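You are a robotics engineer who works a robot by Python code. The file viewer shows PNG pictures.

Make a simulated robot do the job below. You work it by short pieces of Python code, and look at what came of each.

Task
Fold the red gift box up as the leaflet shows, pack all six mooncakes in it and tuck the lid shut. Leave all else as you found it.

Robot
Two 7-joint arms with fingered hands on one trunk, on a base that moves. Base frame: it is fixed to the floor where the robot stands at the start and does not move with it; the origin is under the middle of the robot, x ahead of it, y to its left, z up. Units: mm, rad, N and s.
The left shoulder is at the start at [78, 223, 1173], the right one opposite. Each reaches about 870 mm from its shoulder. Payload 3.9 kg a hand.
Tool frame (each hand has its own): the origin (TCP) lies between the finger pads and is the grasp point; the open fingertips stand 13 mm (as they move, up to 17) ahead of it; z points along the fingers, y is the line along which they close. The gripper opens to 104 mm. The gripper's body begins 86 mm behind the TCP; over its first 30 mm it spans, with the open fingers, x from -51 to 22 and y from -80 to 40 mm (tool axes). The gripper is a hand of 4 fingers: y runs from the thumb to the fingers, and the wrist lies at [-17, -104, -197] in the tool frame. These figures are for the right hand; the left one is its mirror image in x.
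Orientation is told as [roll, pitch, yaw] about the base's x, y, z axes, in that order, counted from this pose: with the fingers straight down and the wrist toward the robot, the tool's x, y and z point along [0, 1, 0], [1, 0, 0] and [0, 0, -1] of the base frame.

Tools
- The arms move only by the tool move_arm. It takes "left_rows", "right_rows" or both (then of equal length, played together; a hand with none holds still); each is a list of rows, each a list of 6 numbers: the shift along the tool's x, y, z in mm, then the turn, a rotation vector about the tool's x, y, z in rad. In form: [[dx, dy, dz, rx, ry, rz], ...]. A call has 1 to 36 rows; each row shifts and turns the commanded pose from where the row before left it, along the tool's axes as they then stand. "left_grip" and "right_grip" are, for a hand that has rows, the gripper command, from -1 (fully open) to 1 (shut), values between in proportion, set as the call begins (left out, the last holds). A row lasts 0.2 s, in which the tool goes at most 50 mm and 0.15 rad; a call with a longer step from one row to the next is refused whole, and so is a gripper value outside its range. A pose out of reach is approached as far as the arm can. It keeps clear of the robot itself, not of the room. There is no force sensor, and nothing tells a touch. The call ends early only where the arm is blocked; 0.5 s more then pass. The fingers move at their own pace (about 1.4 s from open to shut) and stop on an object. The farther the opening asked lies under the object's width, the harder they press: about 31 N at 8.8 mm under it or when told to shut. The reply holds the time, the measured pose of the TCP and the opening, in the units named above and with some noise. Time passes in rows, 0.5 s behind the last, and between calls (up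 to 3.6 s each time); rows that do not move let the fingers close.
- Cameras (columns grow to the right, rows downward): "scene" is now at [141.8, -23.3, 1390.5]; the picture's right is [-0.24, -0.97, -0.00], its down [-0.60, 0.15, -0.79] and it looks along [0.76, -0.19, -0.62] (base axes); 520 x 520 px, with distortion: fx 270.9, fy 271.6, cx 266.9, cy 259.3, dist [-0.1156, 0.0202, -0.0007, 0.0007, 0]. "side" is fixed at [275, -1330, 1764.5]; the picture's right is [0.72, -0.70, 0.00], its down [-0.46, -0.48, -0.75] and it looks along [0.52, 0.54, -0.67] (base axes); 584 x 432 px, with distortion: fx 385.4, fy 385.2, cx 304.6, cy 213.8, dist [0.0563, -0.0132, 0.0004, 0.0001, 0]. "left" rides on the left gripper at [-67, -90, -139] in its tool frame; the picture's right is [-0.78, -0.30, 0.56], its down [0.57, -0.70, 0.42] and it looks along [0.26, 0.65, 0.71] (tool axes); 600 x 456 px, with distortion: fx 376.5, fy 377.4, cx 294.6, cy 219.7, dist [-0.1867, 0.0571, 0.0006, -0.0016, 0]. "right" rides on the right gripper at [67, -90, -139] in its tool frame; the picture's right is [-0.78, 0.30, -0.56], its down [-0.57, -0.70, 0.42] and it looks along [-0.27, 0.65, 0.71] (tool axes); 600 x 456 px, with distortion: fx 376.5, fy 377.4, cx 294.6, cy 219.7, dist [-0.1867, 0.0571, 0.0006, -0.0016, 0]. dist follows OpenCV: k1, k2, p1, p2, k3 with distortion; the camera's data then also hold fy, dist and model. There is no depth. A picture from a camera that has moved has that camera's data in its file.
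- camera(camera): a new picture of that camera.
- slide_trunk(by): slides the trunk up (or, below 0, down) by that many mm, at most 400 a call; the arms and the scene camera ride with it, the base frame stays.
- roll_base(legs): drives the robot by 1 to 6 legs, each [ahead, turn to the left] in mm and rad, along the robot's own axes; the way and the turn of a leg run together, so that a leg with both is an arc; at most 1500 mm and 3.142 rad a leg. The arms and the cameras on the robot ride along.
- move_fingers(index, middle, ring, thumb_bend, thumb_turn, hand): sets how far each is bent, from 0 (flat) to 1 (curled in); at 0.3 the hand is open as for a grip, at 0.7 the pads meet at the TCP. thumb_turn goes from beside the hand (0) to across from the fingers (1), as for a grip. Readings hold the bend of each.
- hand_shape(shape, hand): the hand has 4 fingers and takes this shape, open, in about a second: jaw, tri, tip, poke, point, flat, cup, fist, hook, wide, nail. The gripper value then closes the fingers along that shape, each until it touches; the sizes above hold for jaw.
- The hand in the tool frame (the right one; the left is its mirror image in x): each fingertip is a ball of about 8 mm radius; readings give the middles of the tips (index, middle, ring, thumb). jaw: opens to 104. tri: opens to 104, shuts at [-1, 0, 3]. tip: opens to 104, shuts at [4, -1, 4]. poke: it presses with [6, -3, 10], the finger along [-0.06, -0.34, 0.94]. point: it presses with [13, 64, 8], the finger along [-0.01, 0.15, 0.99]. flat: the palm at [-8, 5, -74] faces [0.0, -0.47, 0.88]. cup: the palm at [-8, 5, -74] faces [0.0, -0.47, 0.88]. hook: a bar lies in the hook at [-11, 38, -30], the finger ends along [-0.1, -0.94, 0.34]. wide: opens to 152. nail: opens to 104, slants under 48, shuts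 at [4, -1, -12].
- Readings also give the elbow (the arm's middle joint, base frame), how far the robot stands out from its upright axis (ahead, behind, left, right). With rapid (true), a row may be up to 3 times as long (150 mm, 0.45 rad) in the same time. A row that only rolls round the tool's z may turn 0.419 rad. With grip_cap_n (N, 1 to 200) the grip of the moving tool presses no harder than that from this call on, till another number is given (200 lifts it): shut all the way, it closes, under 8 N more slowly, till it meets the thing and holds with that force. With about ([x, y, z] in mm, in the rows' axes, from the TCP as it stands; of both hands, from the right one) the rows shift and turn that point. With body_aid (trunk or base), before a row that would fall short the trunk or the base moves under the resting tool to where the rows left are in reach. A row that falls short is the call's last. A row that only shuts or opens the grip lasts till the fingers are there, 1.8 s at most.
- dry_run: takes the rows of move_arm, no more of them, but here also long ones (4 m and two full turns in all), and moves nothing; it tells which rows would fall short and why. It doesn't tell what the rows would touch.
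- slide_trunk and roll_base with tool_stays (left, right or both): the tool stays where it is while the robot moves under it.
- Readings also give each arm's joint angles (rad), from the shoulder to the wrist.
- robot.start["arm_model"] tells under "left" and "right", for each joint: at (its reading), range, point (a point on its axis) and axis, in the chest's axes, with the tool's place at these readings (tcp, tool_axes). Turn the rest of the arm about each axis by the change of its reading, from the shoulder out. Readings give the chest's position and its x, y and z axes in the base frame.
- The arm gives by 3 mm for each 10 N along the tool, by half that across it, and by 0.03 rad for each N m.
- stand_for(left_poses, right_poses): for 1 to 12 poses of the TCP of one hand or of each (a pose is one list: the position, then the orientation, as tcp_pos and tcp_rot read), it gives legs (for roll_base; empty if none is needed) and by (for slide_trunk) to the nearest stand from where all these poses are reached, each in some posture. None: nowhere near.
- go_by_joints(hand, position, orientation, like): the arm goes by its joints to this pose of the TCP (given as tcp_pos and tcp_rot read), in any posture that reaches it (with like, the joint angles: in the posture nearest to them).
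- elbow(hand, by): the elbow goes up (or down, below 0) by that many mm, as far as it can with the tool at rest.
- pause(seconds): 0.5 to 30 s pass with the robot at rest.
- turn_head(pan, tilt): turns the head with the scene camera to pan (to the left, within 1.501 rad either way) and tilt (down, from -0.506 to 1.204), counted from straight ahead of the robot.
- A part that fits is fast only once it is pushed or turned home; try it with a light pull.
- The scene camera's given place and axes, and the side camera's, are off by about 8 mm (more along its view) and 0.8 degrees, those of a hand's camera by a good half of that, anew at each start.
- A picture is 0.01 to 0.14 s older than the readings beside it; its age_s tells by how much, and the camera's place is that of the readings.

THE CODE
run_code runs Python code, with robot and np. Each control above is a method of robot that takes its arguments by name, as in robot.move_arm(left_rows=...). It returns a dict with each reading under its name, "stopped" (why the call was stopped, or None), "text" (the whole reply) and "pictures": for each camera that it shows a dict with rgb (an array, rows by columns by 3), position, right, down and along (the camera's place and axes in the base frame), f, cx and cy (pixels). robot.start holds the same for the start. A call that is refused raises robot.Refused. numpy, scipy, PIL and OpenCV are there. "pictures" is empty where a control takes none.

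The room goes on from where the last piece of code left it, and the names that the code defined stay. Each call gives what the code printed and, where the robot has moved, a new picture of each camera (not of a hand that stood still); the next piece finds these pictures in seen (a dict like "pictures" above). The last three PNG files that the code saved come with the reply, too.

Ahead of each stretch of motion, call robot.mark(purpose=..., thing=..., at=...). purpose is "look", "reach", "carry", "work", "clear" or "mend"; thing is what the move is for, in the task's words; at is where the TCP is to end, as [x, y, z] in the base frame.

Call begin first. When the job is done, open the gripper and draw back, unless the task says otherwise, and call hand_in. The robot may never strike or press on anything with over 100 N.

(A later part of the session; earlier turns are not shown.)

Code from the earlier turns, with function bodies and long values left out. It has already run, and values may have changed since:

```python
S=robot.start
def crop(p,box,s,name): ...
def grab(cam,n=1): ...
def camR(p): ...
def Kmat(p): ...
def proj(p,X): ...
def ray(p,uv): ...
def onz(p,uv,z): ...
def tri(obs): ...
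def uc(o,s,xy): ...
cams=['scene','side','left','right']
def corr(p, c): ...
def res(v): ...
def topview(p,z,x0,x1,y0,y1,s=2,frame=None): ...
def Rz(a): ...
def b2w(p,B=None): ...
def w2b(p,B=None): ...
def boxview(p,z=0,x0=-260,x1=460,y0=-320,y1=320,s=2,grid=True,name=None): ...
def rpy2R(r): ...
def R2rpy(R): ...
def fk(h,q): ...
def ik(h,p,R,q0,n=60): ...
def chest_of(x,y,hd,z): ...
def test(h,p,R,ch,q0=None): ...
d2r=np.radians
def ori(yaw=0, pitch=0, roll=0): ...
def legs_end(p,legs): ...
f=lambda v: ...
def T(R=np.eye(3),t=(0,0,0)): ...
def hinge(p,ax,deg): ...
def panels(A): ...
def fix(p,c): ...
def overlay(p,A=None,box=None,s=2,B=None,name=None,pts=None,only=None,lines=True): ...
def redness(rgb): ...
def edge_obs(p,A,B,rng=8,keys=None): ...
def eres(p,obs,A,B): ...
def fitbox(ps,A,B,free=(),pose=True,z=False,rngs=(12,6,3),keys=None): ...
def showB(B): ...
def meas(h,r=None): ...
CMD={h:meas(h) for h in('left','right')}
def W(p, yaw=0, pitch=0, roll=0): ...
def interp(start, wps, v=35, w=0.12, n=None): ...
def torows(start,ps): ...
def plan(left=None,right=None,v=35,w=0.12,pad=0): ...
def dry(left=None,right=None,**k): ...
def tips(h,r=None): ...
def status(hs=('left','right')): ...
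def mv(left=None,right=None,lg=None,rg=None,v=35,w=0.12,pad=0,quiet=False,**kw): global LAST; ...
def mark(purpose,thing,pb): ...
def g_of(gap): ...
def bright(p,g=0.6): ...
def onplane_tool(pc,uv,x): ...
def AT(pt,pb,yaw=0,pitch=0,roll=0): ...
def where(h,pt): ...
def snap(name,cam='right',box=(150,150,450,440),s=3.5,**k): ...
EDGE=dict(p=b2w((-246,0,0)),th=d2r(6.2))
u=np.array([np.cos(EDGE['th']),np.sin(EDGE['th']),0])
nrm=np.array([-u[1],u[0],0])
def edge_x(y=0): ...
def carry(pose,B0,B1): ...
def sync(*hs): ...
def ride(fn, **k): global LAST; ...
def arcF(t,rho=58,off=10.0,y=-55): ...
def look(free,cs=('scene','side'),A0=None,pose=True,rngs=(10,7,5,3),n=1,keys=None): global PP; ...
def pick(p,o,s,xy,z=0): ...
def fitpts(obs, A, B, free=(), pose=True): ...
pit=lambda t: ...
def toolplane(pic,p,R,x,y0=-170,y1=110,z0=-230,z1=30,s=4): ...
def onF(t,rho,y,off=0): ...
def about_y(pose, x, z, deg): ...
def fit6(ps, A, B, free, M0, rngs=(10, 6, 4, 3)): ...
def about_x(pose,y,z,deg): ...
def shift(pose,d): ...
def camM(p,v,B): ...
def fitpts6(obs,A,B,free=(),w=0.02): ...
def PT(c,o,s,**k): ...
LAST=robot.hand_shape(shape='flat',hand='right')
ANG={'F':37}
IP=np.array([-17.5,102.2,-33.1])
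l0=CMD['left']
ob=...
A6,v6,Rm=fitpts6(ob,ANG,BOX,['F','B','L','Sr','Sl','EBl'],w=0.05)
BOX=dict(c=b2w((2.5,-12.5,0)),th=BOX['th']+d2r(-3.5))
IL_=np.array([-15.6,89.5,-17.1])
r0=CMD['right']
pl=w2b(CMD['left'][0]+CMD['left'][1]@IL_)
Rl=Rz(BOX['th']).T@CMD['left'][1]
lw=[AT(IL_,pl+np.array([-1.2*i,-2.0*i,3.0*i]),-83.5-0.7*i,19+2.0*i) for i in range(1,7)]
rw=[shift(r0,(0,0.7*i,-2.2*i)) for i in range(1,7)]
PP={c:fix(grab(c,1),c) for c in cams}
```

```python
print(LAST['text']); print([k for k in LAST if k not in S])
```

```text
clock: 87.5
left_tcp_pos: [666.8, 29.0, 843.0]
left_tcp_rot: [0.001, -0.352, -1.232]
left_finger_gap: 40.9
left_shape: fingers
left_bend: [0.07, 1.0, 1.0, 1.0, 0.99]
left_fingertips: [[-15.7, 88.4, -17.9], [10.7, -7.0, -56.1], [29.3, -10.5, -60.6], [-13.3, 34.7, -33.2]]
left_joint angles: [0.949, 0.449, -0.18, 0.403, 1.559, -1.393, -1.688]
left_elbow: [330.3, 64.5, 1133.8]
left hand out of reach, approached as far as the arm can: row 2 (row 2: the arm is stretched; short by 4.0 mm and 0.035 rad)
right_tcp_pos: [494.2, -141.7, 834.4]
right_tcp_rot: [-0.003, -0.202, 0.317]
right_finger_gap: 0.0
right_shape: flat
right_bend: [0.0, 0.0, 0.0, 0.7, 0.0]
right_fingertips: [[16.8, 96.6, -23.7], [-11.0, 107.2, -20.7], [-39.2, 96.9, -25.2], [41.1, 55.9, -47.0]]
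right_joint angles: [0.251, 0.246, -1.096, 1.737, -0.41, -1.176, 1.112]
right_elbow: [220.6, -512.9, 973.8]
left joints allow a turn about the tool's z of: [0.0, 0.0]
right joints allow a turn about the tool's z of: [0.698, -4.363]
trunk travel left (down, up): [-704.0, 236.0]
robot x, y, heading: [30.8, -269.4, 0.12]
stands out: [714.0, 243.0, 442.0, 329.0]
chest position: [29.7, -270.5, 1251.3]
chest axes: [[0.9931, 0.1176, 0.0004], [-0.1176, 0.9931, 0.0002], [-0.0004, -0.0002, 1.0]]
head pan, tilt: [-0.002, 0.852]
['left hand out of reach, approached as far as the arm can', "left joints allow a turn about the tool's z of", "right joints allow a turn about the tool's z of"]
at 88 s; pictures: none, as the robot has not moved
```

```python
import re
CMD['right']=rw[1]; CMD['left']=meas('left')
def short_row(r):
    for k,v in r.items():
        if 'out of reach' in k:
            m=re.search(r'row (\d+)',str(v)); return k,v,int(m.group(1))
def mv(left=None,right=None,lg=None,rg=None,v=35,w=0.12,pad=0,quiet=False,**kw):
    global LAST
    ps=plan(left,right,v,w,pad); n=len(list(ps.values())[0]); i=0
    while i<n:
        m=n-i if n-i<=36 else min(36,(n-i+1)//2 if n-i<72 else 36)
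        a={h+'_rows':torows(CMD[h],ps[h][i:i+m]) for h in ps}
        if i==0:
            if lg is not None: a['left_grip']=float(lg)
            if rg is not None: a['right_grip']=float(rg)
        LAST=robot.move_arm(**a,**kw); sr=short_row(LAST)
        if sr:
            print('SHORT',sr)
            for h in ps: CMD[h]=meas(h) if h in sr[0] else ps[h][i+sr[2]-1]
            status(list(ps)); raise RuntimeError('fell short')
        for h in ps: CMD[h]=ps[h][i+m-1]
        i+=m
        if LAST['stopped']:
            print('STOPPED',LAST['stopped']); status(list(ps))
            for h in ps: CMD[h]=meas(h)
            raise RuntimeError('stopped')
    if not quiet: status(list(ps))
    return True
def reach_ok(left=None,right=None,**k):
    ps=plan(left,right,**k); r=robot.dry_run(**{h+'_rows':torows(CMD[h],ps[h])[:36] for h in ps}); t=r['text'].split('\n')[0]
    if 'every row is in reach' not in r['text']: print(r['text'][:900]); return False
    return True
LAST=robot.slide_trunk(by=-130,tool_stays='both'); print(LAST['stopped'],LAST['chest position']); status()
print(LAST['left_joint angles'],LAST['right_joint angles'],LAST['left_fingertips'][0])
```

```text
None [30.0, -269.2, 1122.5]
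left tcp [127.  201.5 -18.6] err [-0.   0.4  0.4] [-0.  -0.  -0.1] gap 41.6 tips [[119.0, 122.1, 32.1], [134.9, 228.3, 31.7], [152.9, 235.1, 34.7], [115.9, 179.1, 24.5]] elbow [-226.  375.  118.]
right tcp [-78.3  75.2 -27.4] err [ 4.2 -2.3 10.2] [ 1.1 -3.2 -1.6] gap 96.1 tips [[9.1, 98.6, 14.5], [21.8, 72.8, 12.0], [13.9, 44.4, 15.1], [-36.4, 120.0, 29.7]] elbow [-398. -211.   -1.]
[0.761, 0.6, -0.14, 1.08, 1.581, -1.485, -1.216] [0.365, 0.201, -1.011, 2.009, -0.269, -1.501, 0.939] [-16.1, 90.8, -20.7]
at 90 s; pictures: scene, right, side
```

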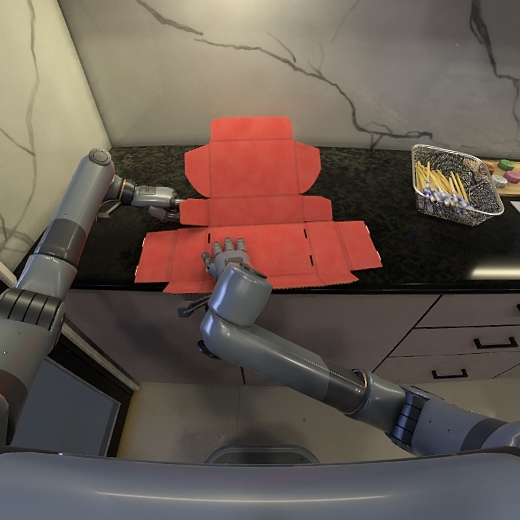

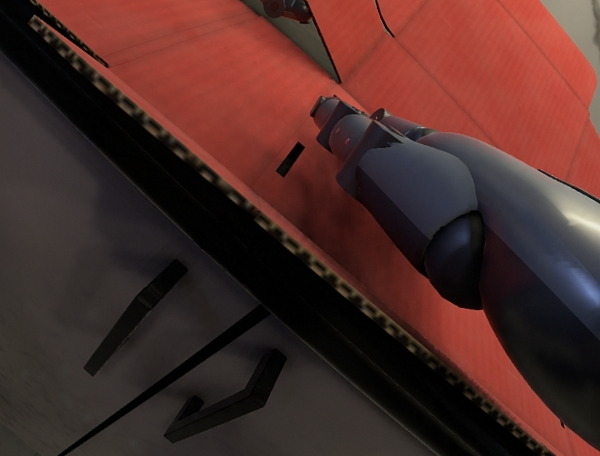

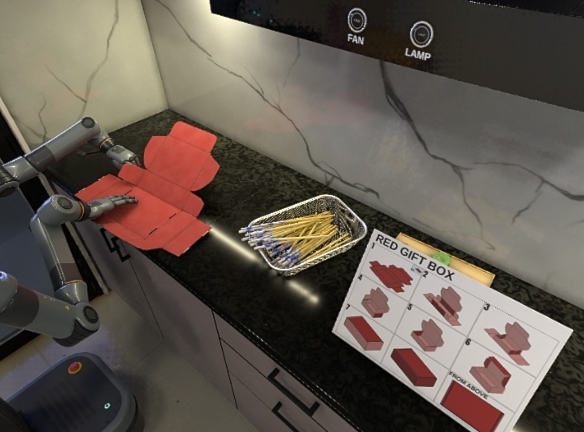

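```python
sync('left'); r0=CMD['right']
IL_=np.array([-16.1,90.8,-20.7]); pl=w2b(CMD['left'][0]+CMD['left'][1]@IL_); print(pl)
lw=[AT(IL_,pl+np.array([-1.6*i,-2.2*i,3.0*i]),-83.5-0.5*i,20+1.6*i) for i in range(1,7)]
rw=[shift(r0,(0,0.3*i,-1.3*i)) for i in range(1,7)]
if reach_ok(lw,rw): mv(lw,rw)
print(LAST['left_fingertips'],LAST['right_fingertips'])
PP={c:fix(grab(c,1),c) for c in cams}
G={'F':37,'B':60,'EBl':20}
overlay(PP['scene'],box=(60,80,400,320),s=4,name='a.png',A=G)
overlay(PP['side'],box=(20,80,240,280),s=5,name='b.png',A=G)
```

```text
[119.  122.1  32.1]
left tcp [120.5 176.5  -6. ] err [-0.7 -2.   6.7] [-1.1  0.2  0.4] gap 44.4 tips [[109.5, 106.4, 59.7], [129.3, 211.7, 38.7], [147.5, 218.2, 40.6], [108.6, 162.6, 40.4]] elbow [-226.  367.  111.]
right tcp [-81.7  77.7 -35. ] err [ 0.7 -1.6 10.4] [ 1.3 -3.6 -1.5] gap 96.1 tips [[5.3, 101.3, 7.6], [18.0, 75.5, 5.2], [11.9, 47.3, 8.9], [-40.4, 122.6, 22.5]] elbow [-389. -224.    0.]
[[-16.3, 92.9, -21.3], [10.7, -7.0, -56.1], [29.3, -10.5, -60.6], [-13.3, 34.7, -33.2]] [[15.9, 95.6, -23.5], [-10.9, 105.3, -19.0], [-38.5, 97.6, -24.4], [41.1, 55.9, -47.0]]
at 92 s; pictures: scene, right, left, side, a.png, b.png
```

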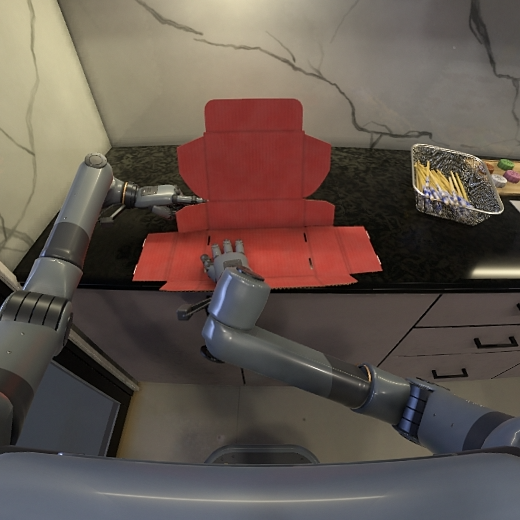

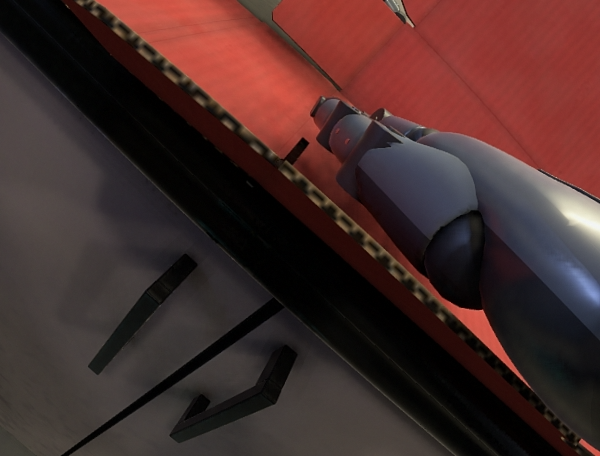

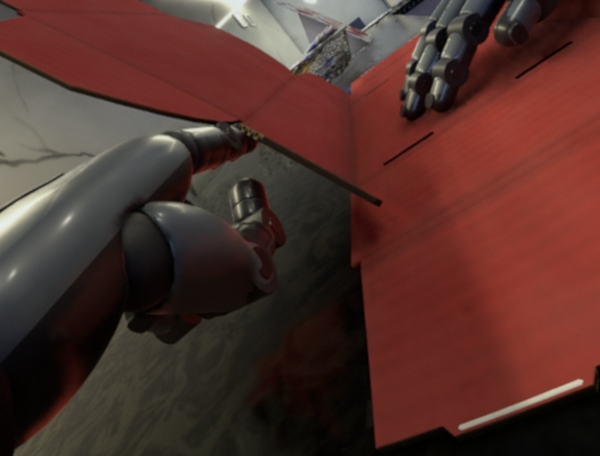

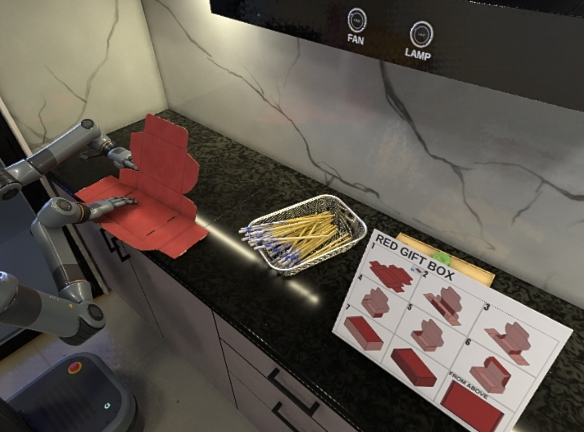

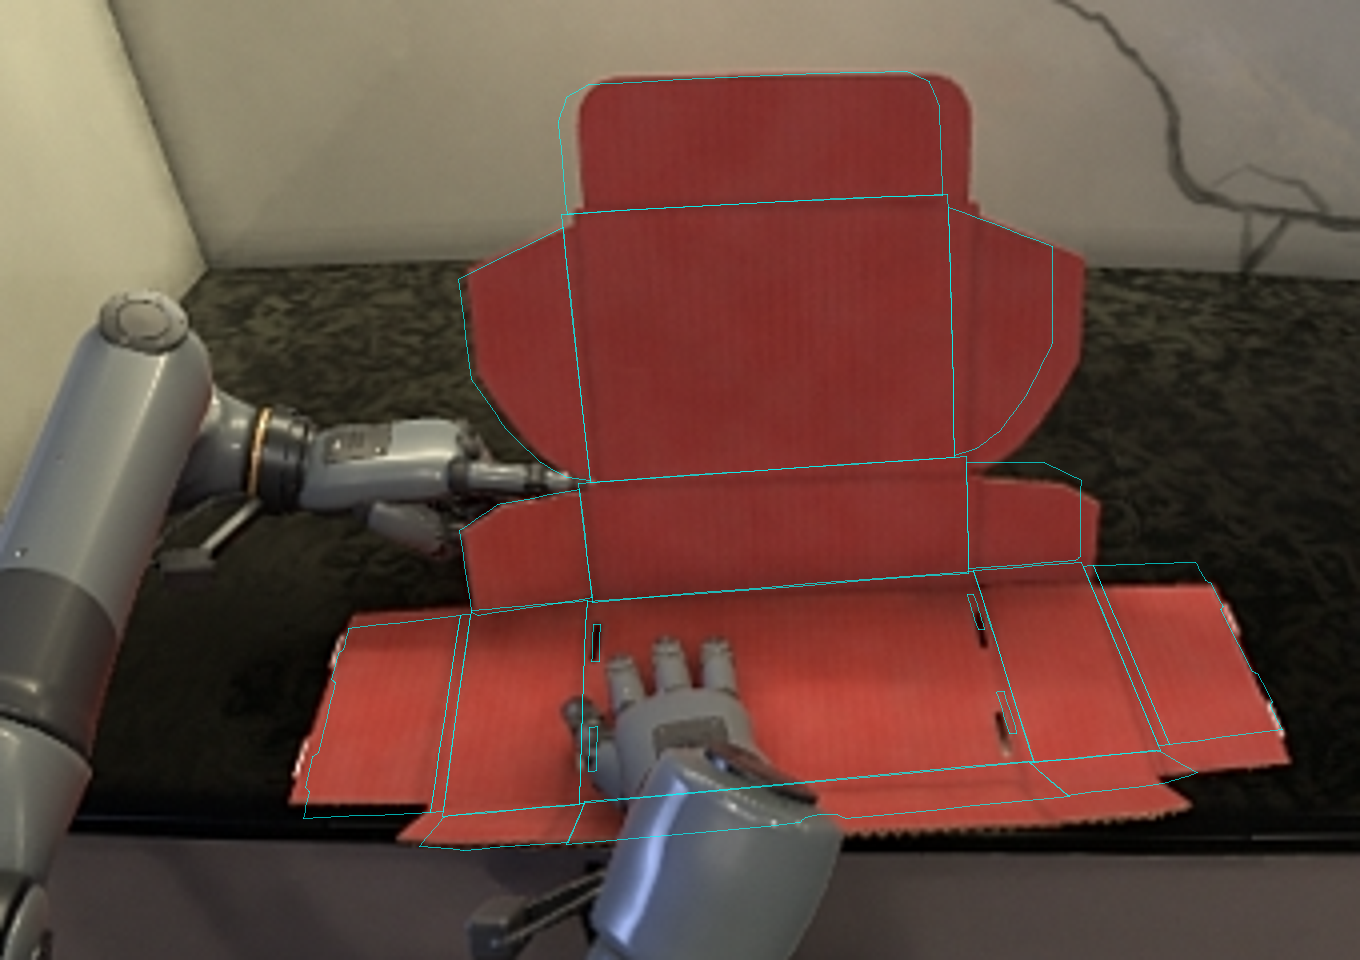

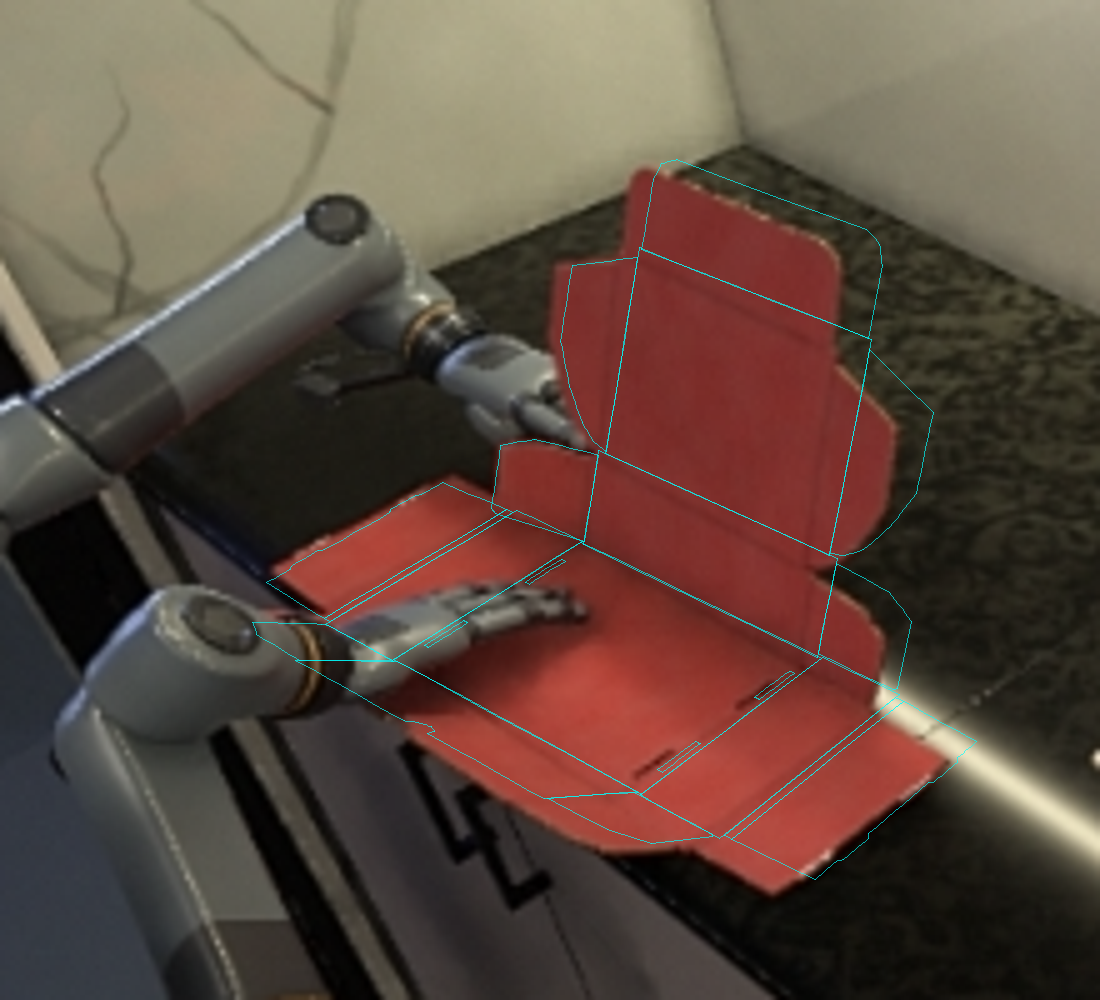

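```python
ob=PT('scene',(60,80),4,Ir_1=(1291,762),Ir_10=(1211,583),Il_1=(289,804),Il_10=(354,613),Dl_5=(467,270),Dr_5=(1086,258),EFr_3=(1192,802),EBr_3=(1100,503),EBl_3=(457,532))+PT('side',(20,80),5,Ir_1=(775,895),Ir_10=(948,760),Il_10=(452,474),Il_1=(270,571),Dl_5=(555,263),Dr_5=(897,427))+PT('left',(0,0),1,Il_10=(375,448),EBl_1=(381,200))
A,B=fitpts(ob,{'F':37,'B':68,'EBl':20},BOX,['F','B','L','EBl']); BOX=B; ANG=A; status(); print('edge',[edge_x(y) for y in(-260,0,260)])
overlay(bright(PP['left']),s=2,name='a.png',pts=b2w(tips('left')))
```

```text
{'F': 38.7, 'B': 64.7, 'EBl': 21.1, 'L': 2.8} ([581.5, -197.8, 862.0], 10.03) res 2.6
left tcp [118.5 183.6  -6. ] err [-0.6 -2.1  6.7] [-1.1  0.2  0.4] gap 44.4 tips [[111.6, 113.0, 59.7], [125.1, 219.3, 38.7], [143.0, 226.9, 40.6], [107.3, 169.1, 40.4]] elbow [-239.  353.  111.]
right tcp [-77.6  73.1 -35. ] err [ 0.8 -1.6 10.4] [ 1.3 -3.6 -1.5] gap 96.1 tips [[7.8, 101.8, 7.6], [22.1, 76.8, 5.2], [17.6, 48.2, 8.9], [-39.1, 120.3, 22.5]] elbow [-366. -246.    0.]
edge [np.float64(-115.25640651209793), np.float64(-97.84239878837187), np.float64(-80.42839106464582)]
at 92 s; pictures: a.png
```

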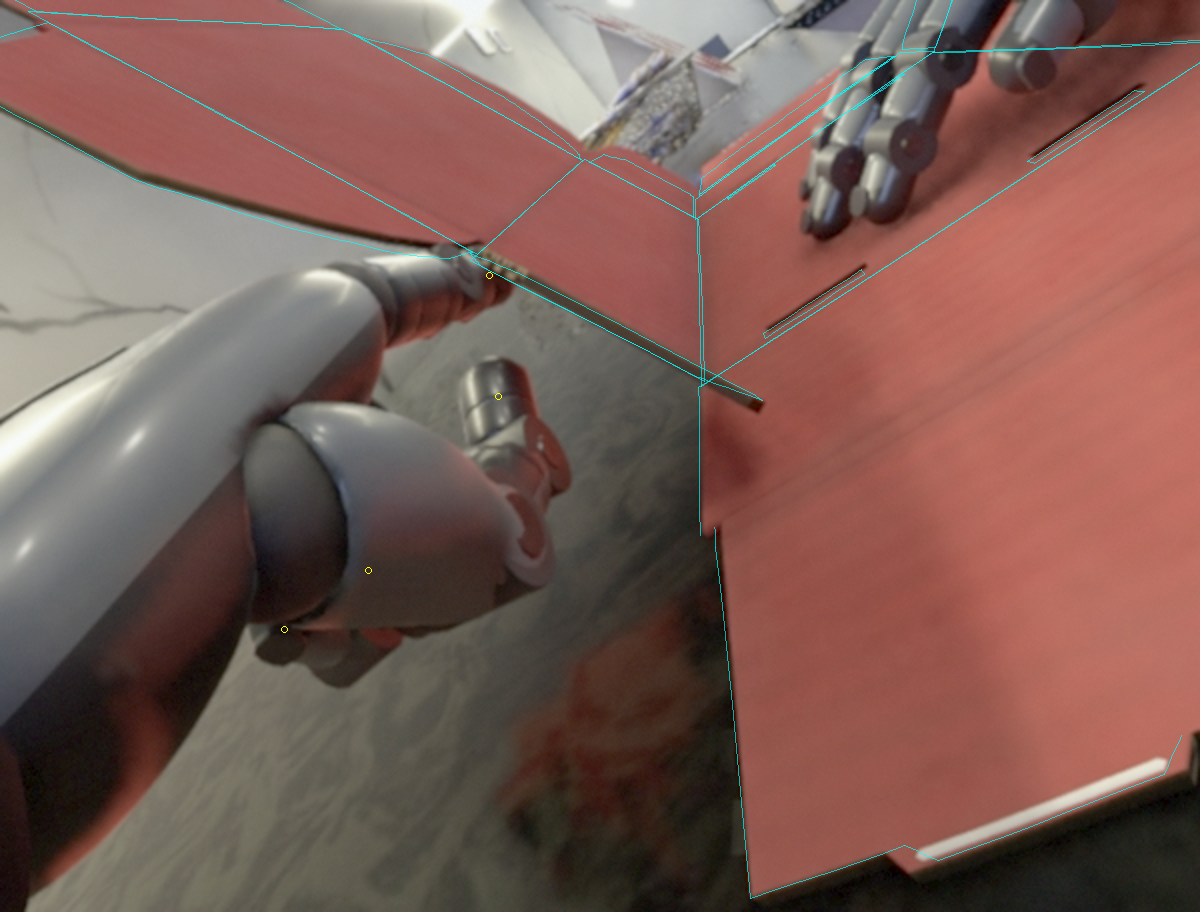

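```python
def arcB(t,rho=64,off=10.5,y=100):
    a=d2r(t); return np.array([79.5+rho*np.cos(a)+off*np.sin(a),y,rho*np.sin(a)-off*np.cos(a)])
sync('left'); IL_=np.array(LAST['left_fingertips'][0]); print(np.degrees(R2rpy(Rz(BOX['th']).T@CMD['left'][1])))
lw=[]
for t in (78,86,94,102,110,118,126,134,142,150):
    f=np.clip((t-70)/30,0,1); tip=IL_*(1-f)+IP*f
    lw.append(AT(tip,arcB(t,np.interp(t,[70,100],[67,65]),y=np.interp(t,[70,110],[113,100])),np.interp(t,[70,110,150],[-83,-92,-100]),np.interp(t,[70,100,150],[30,14,-8])))
mark("work","red gift box: fold up the back wall",w2b(lw[-1][0]))
if reach_ok(lw): mv(lw)
print(LAST['left_fingertips'],LAST['right_fingertips']); status(['right'])
PP={c:fix(grab(c,1),c) for c in cams}
G={'F':37,'B':140}
overlay(PP['scene'],box=(60,80,420,340),s=3.5,name='a.png',A=G)
overlay(PP['side'],box=(20,80,240,280),s=5,name='b.png',A=G)
```

```text
[ -0.6 -30.5 -82.5]
left tcp [ 65.2 196.3  28. ] err [ 1.2 -4.9  5. ] [-1.6 -0.4  0.9] gap 45.9 tips [[33.3, 103.9, 40.9], [75.6, 195.4, 84.6], [94.4, 195.4, 89.6], [45.9, 160.7, 57.1]] elbow [-232.  371.  141.]
[[-16.9, 94.2, -23.6], [10.7, -7.0, -56.1], [29.3, -10.5, -60.6], [-13.3, 34.7, -33.2]] [[15.4, 95.3, -24.5], [-10.9, 105.3, -19.0], [-39.0, 96.2, -23.1], [41.1, 55.9, -47.0]]
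right tcp [-78.2  74.  -35.8] err [ 0.2 -0.6  9.6] [ 1.2 -3.8 -0.6] gap 96.1 tips [[6.3, 103.5, 7.9], [21.3, 79.3, 4.7], [16.2, 50.0, 6.9], [-40.5, 121.9, 21.7]] elbow [-366. -249.    2.]
at 94 s; pictures: scene, left, side, a.png, b.png
```

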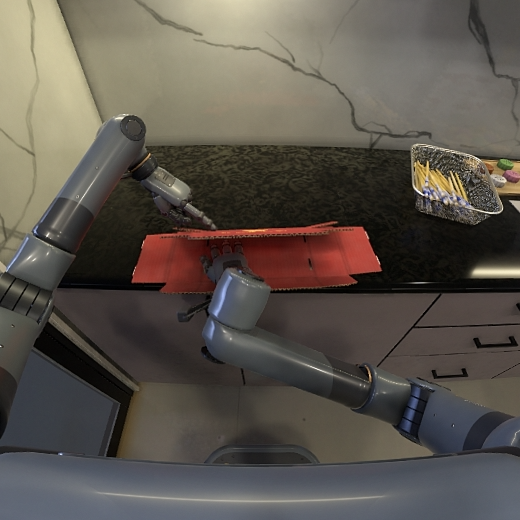

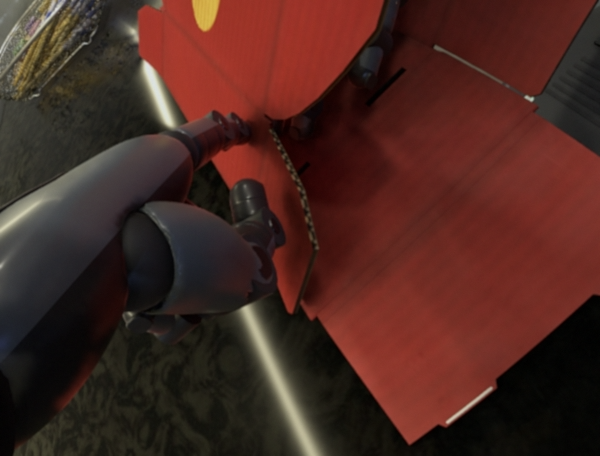

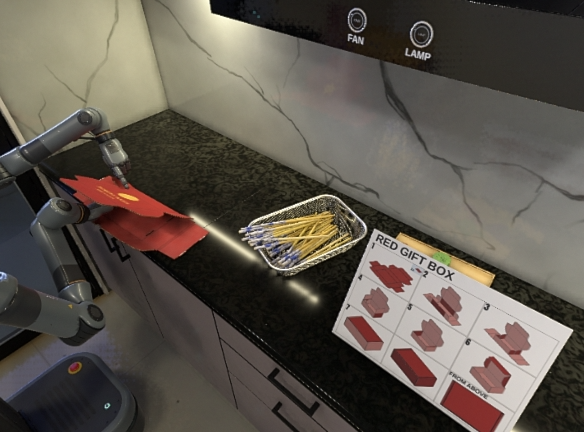

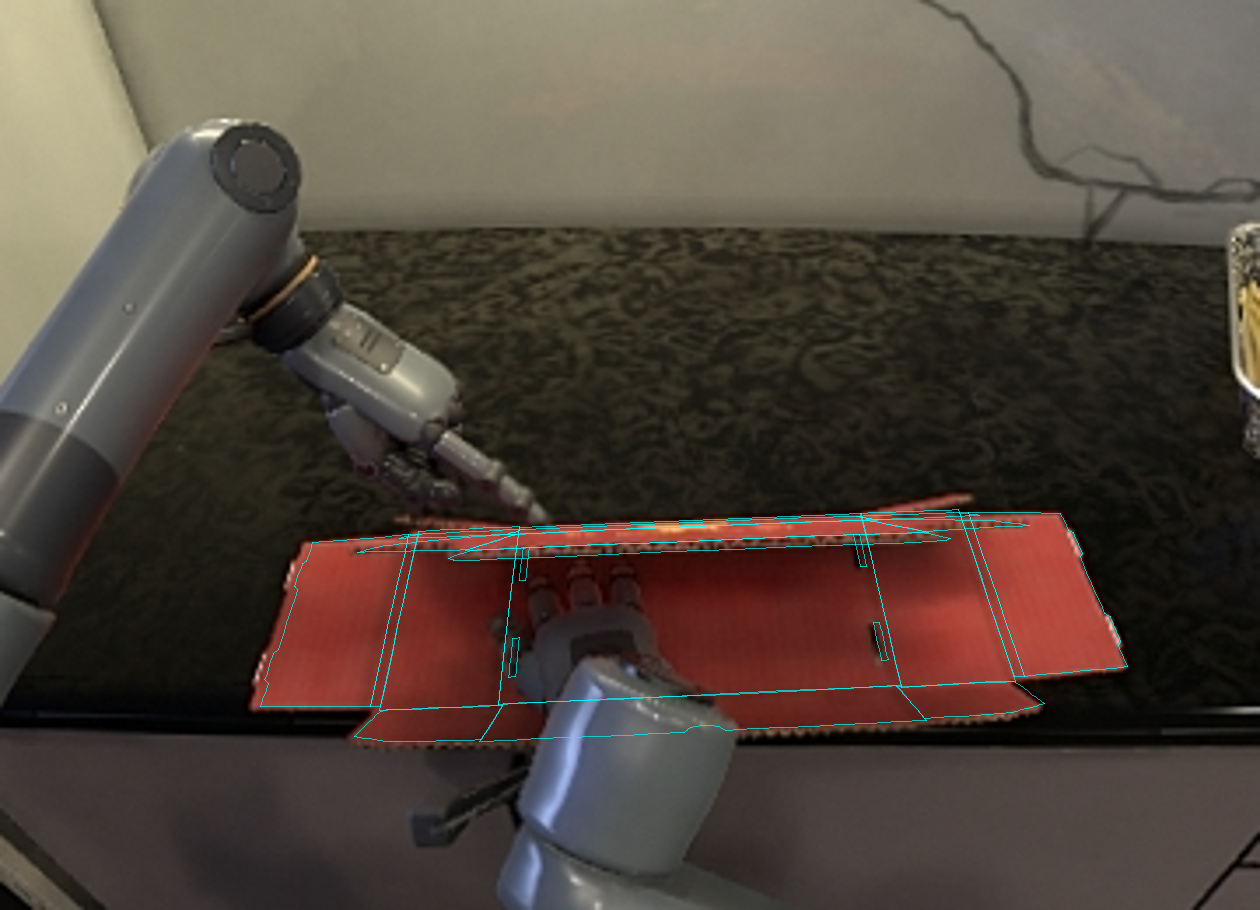

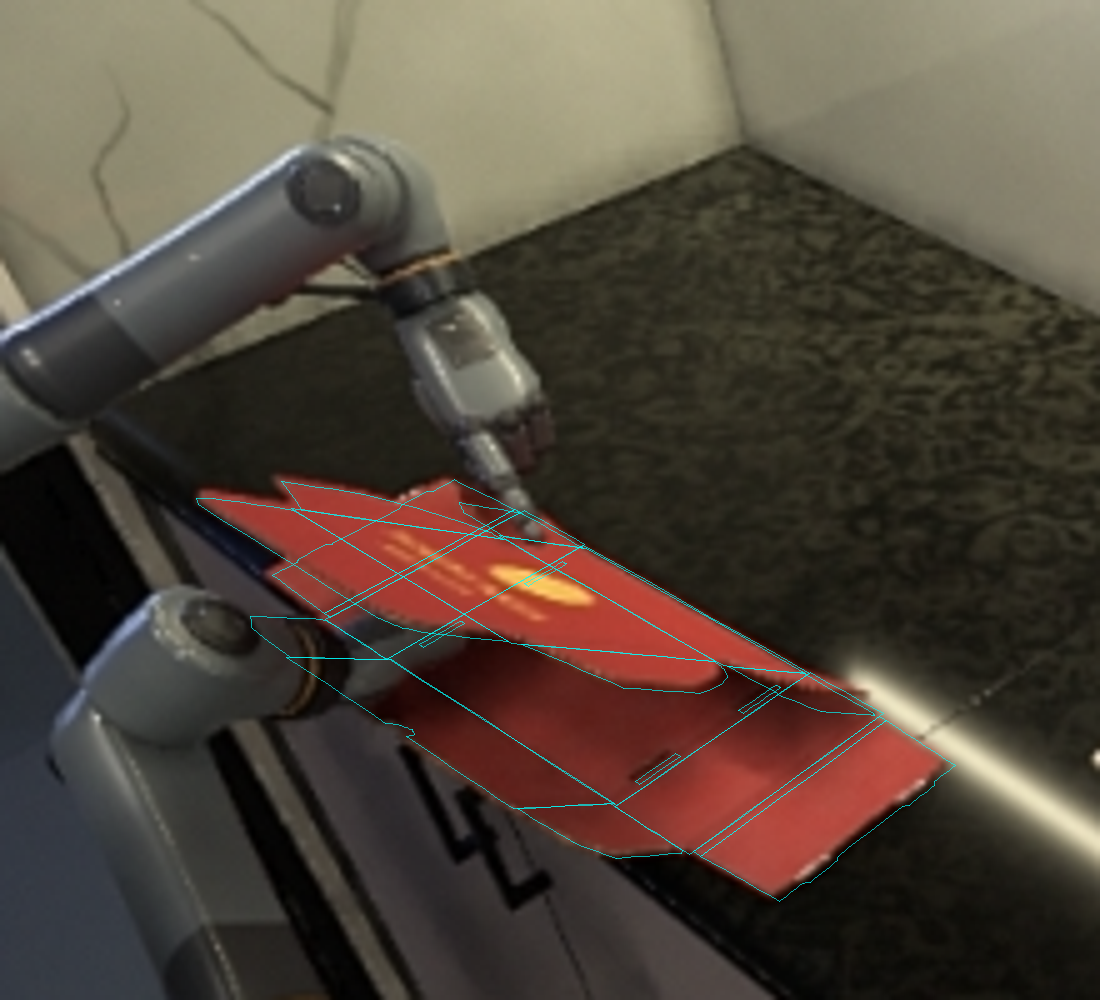

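```python
lw=[AT(IP,arcB(t,63,y=np.interp(t,[50,110],[108,100])),np.interp(t,[50,110,150],[-88,-92,-100]),np.interp(t,[50,100,150],[5,0,-8])) for t in (138,124,110,96,82,68,54)]
mark("clear","red gift box: let the back wall settle",w2b(lw[-1][0]))
if reach_ok(lw): mv(lw)
PP={c:fix(grab(c,1),c) for c in cams}
G={'F':37,'B':85}
overlay(PP['scene'],box=(60,60,420,320),s=3.5,name='a.png',A=G)
overlay(PP['side'],box=(20,80,240,280),s=5,name='b.png',A=G)
overlay(bright(PP['left']),s=2,name='c.png',A=G)
```

```text
left tcp [138.5 208.2   1. ] err [-1.   1.  -2.6] [ 0.5 -0.4 -0.6] gap 45.9 tips [[123.2, 115.7, 31.3], [148.5, 219.5, 56.5], [167.0, 223.7, 60.9], [125.5, 175.8, 36.6]] elbow [-200.  331.  168.]
at 97 s; pictures: scene, left, side, a.png, b.png, c.png
```

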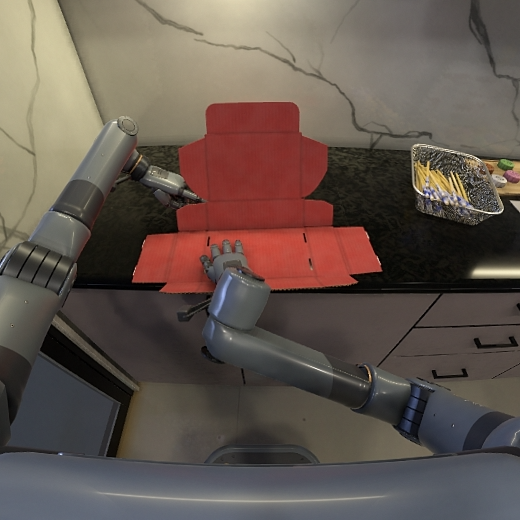

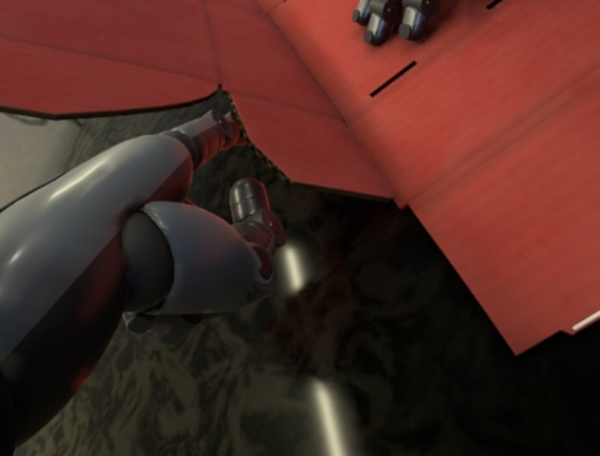

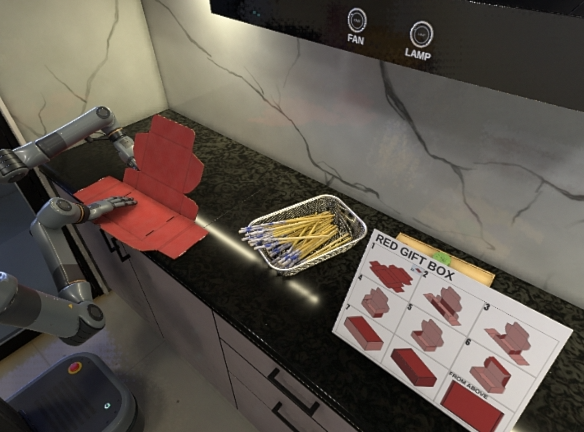

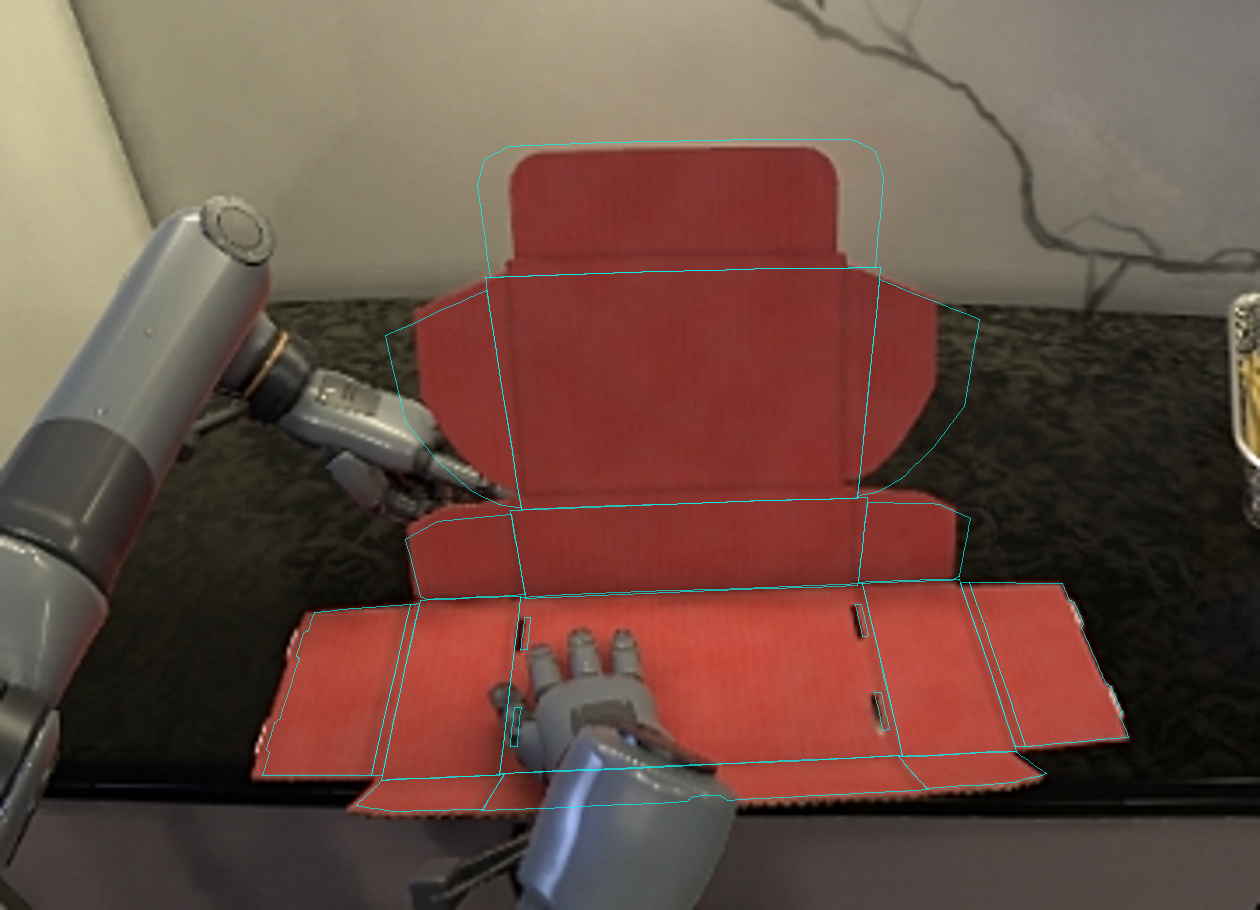

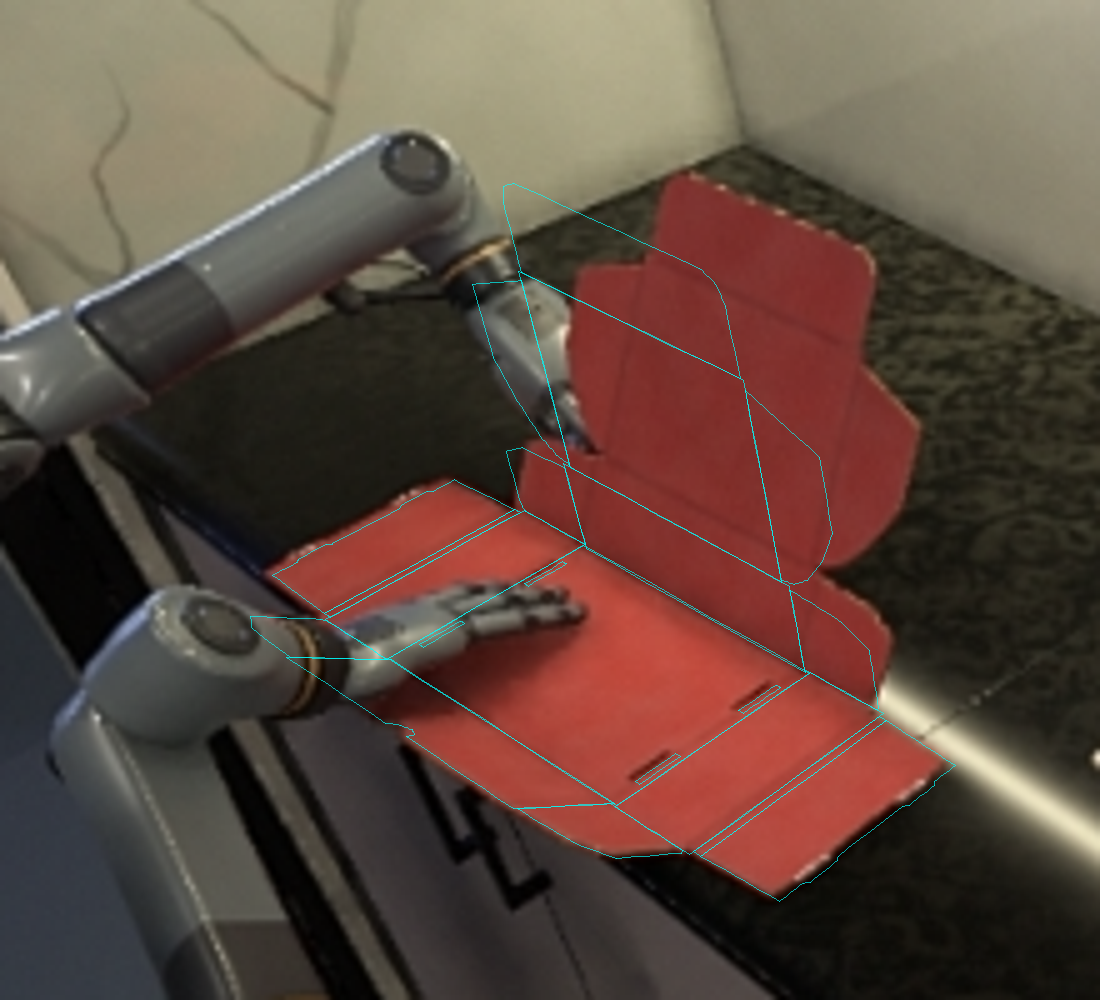

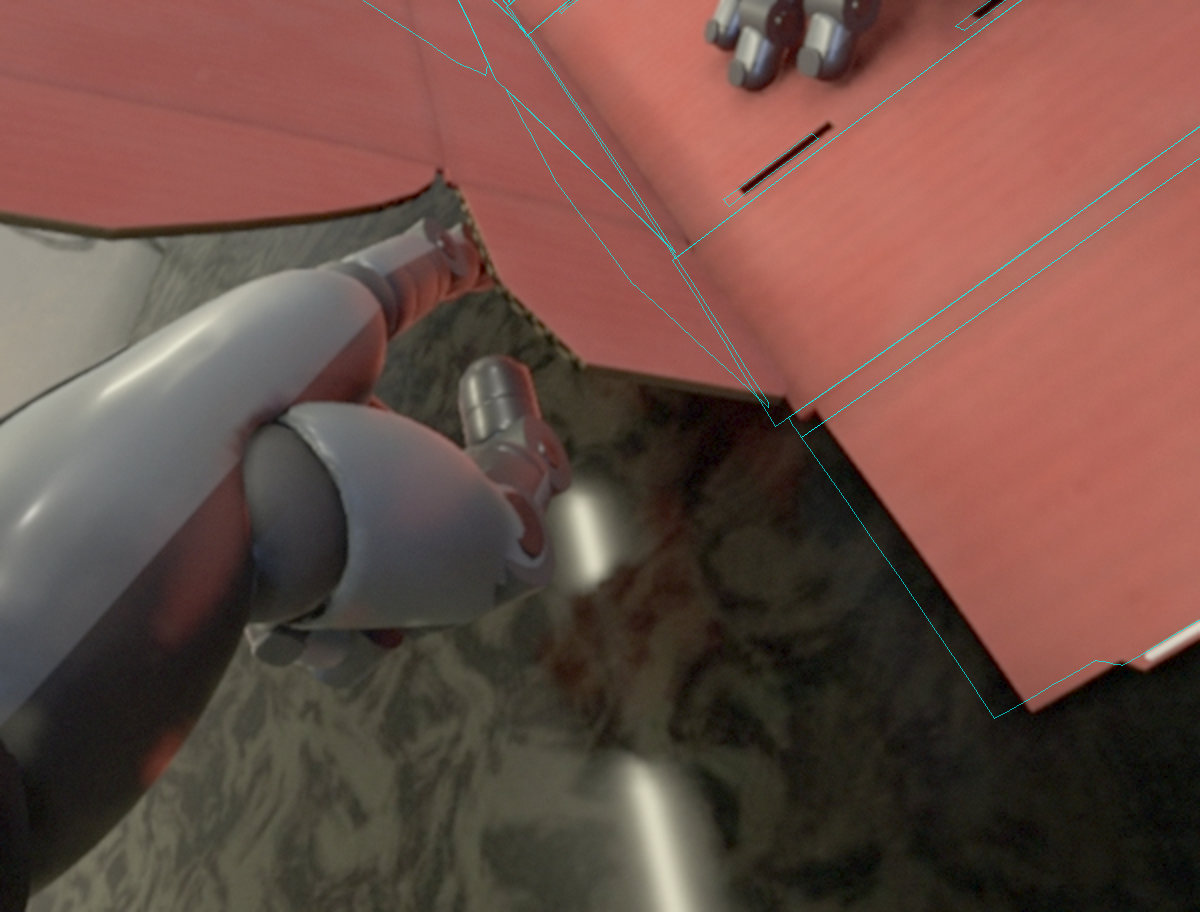

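```python
ob=PT('scene',(60,60),3.5,Ir_1=(1130,738),Ir_10=(1061,583),Il_1=(252,778),Il_10=(306,611),Dl_5=(414,311),Dr_5=(937,303),EFr_3=(1043,776),EFl_3=(348,806),EBr_3=(956,511),EBl_3=(405,526))+PT('side',(20,80),5,Ir_1=(773,896),Ir_10=(948,762),Il_10=(449,477),Il_1=(267,574),Dl_5=(578,269),Dr_5=(921,428),EBr_3=(892,636))+PT('left',(0,0),2,Il_10=(1032,712),EBl_3=(586,365),L_3=(440,172))
A,B=fitpts(ob,{'F':37,'B':60},BOX,['F','B','L','EBl','EBr']); BOX=B; ANG=A; status(); print('edge',[edge_x(y) for y in(-260,0,260)])
print(LAST['left_fingertips'])
overlay(bright(PP['left']),s=2,name='a.png',pts=b2w(tips('left')))
overlay(PP['scene'],box=(60,60,420,320),s=3.5,name='b.png')
```

```text
{'F': 40.0, 'B': 58.9, 'L': 0.4, 'EBl': 1.9, 'EBr': -0.7} ([577.3, -196.5, 862.0], 10.34) res 1.9
left tcp [143.7 205.4   1. ] err [-1.   1.  -2.6] [ 0.5 -0.4 -0.6] gap 45.9 tips [[127.8, 113.0, 31.3], [153.7, 216.7, 56.5], [172.2, 220.7, 60.9], [130.5, 173.0, 36.6]] elbow [-194.  330.  168.]
right tcp [-74.2  72.8 -36.2] err [-0.1 -0.2  9.2] [ 1.1 -3.7 -0.7] gap 96.1 tips [[10.6, 101.8, 7.3], [25.7, 77.9, 3.7], [20.9, 48.4, 7.8], [-36.0, 120.6, 21.2]] elbow [-363. -249.    2.]
edge [np.float64(-112.59557970886343), np.float64(-93.75589362789331), np.float64(-74.9162075469232)]
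[[-16.9, 94.2, -23.6], [10.7, -7.0, -56.1], [29.3, -10.5, -60.6], [-13.3, 34.7, -33.2]]
at 97 s; pictures: a.png, b.png
```

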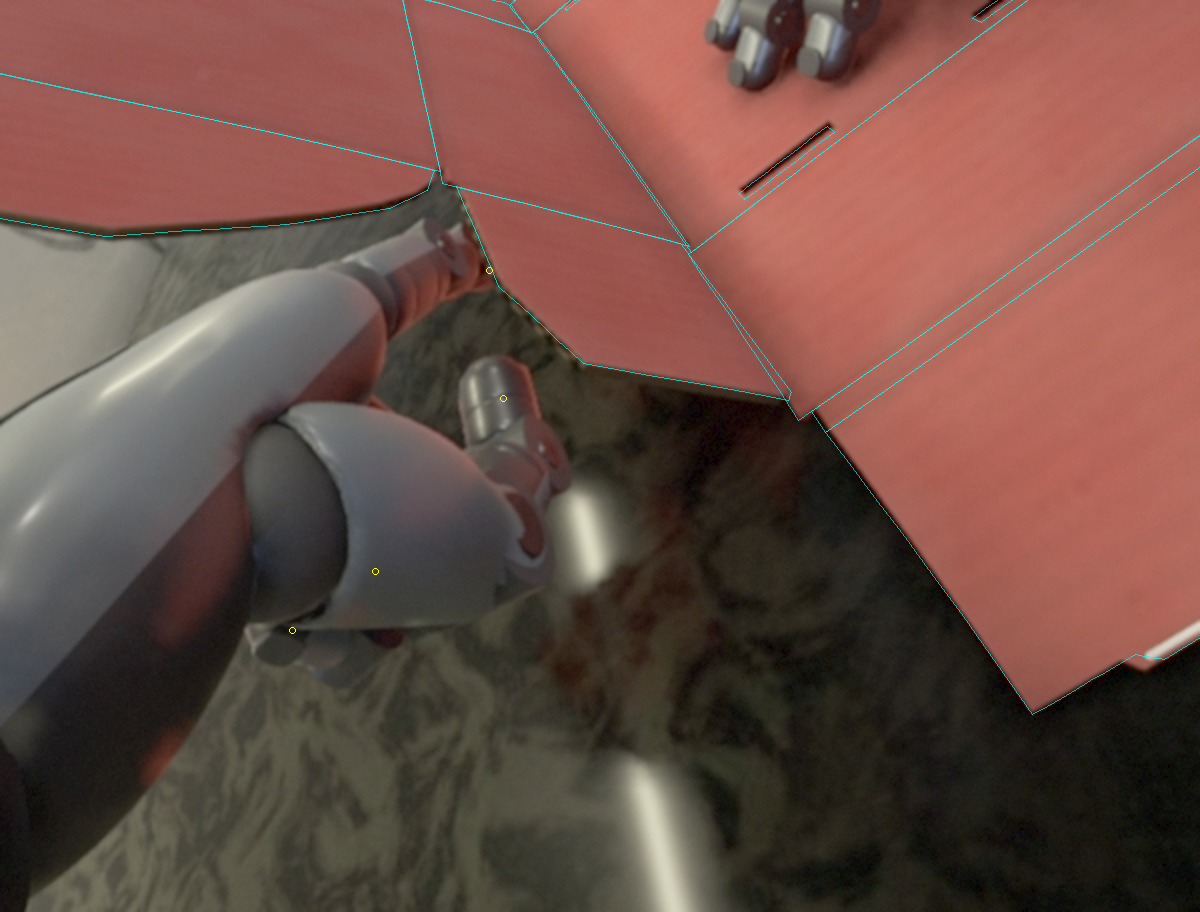

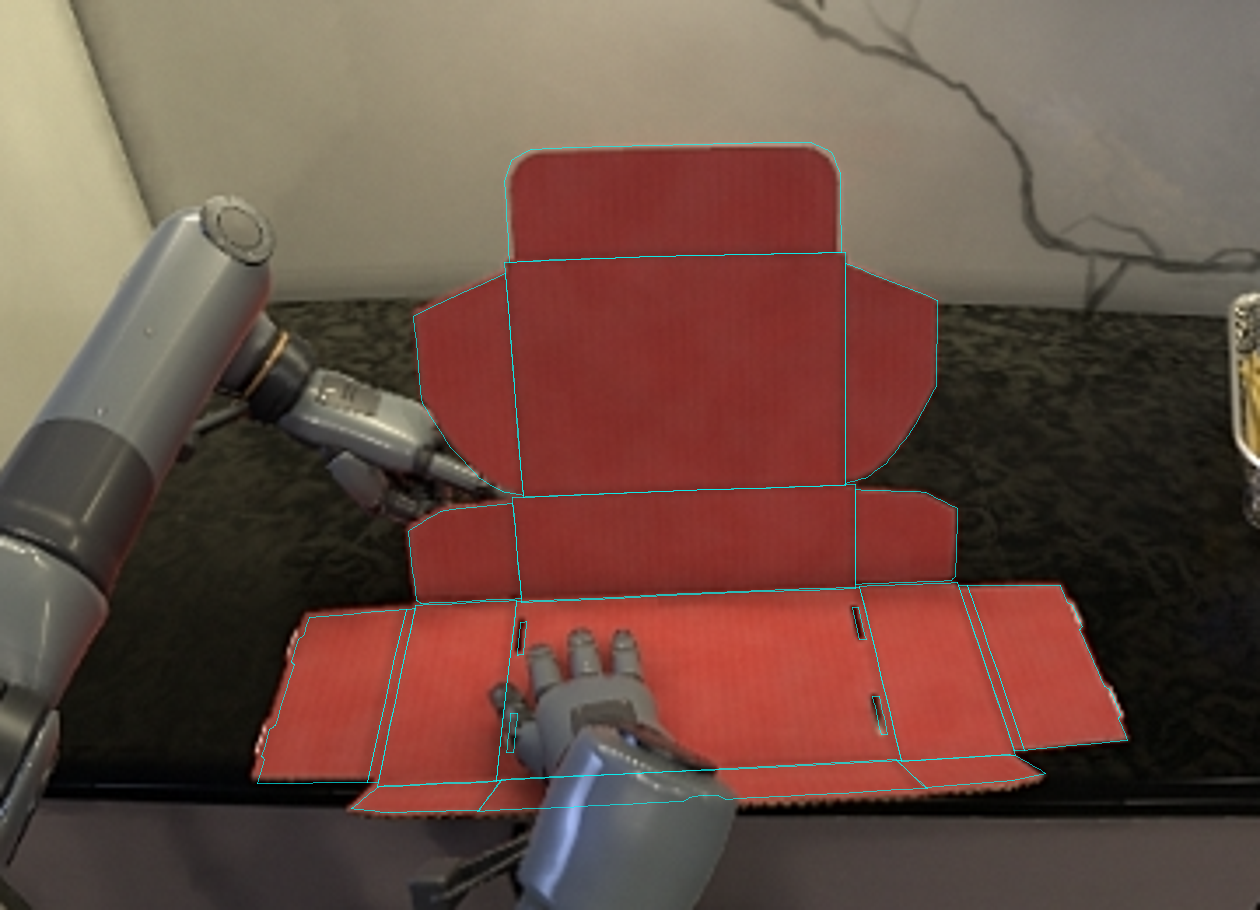

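```python
ct=EDGE['p']+44*u; ct=ct+nrm*((BOX['c']-ct)@nrm); B1=dict(c=ct,th=EDGE['th'])
r0=shift(CMD['right'],(0,0,3)); r1=carry(r0,BOX,B1)
lw=[shift(CMD['left'],(0,35,4)),shift(CMD['left'],(-5,75,12)),AT(IP,(90,225,60),-85,0),AT(IP,(20,235,70),-75,5)]
rw=[r0]+interp(r0,[r1],v=100,n=6)
robot.mark(purpose="carry",thing="red gift box: slide it to the counter's edge",at=[float(x) for x in r1[0]])
if reach_ok(lw,rw): mv(lw,rw)
A,B=None,None
PP={c:fix(grab(c,1),c) for c in cams}
A,B,info=fitbox([PP['scene'],PP['side']],ANG,B1,rngs=(8,5,3,2),keys=['Ir','Il','Sr','Sl']); print(showB(B1),showB(B),info)
overlay(PP['scene'],box=(60,60,420,340),s=3.5,B=B,name='b.png')
```

```text
left tcp [ 10.7 337.3  25.8] err [-0.6  2.2 -2.3] [ 0.3 -0.3 -0.5] gap 45.9 tips [[17.2, 244.1, 57.1], [17.7, 351.2, 81.2], [34.7, 359.6, 85.5], [5.5, 303.1, 61.7]] elbow [-343.  467.  114.]
right tcp [-115.6   80.9  -33.9] err [ 2.3 -0.9  8.5] [ 0.6 -2.7  0.1] gap 0.1 tips [[-28.9, 105.0, 6.9], [-14.8, 80.3, 4.1], [-21.3, 51.1, 8.4], [-73.7, 126.4, 22.6]] elbow [-377. -236.   -8.]
([528.0, -201.9, 862.0], 6.2) ([528.1, -197.2, 862.0], 6.21) [(52, 0.75), (62, 0.68)]
at 100 s; pictures: scene, right, left, side, b.png
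```

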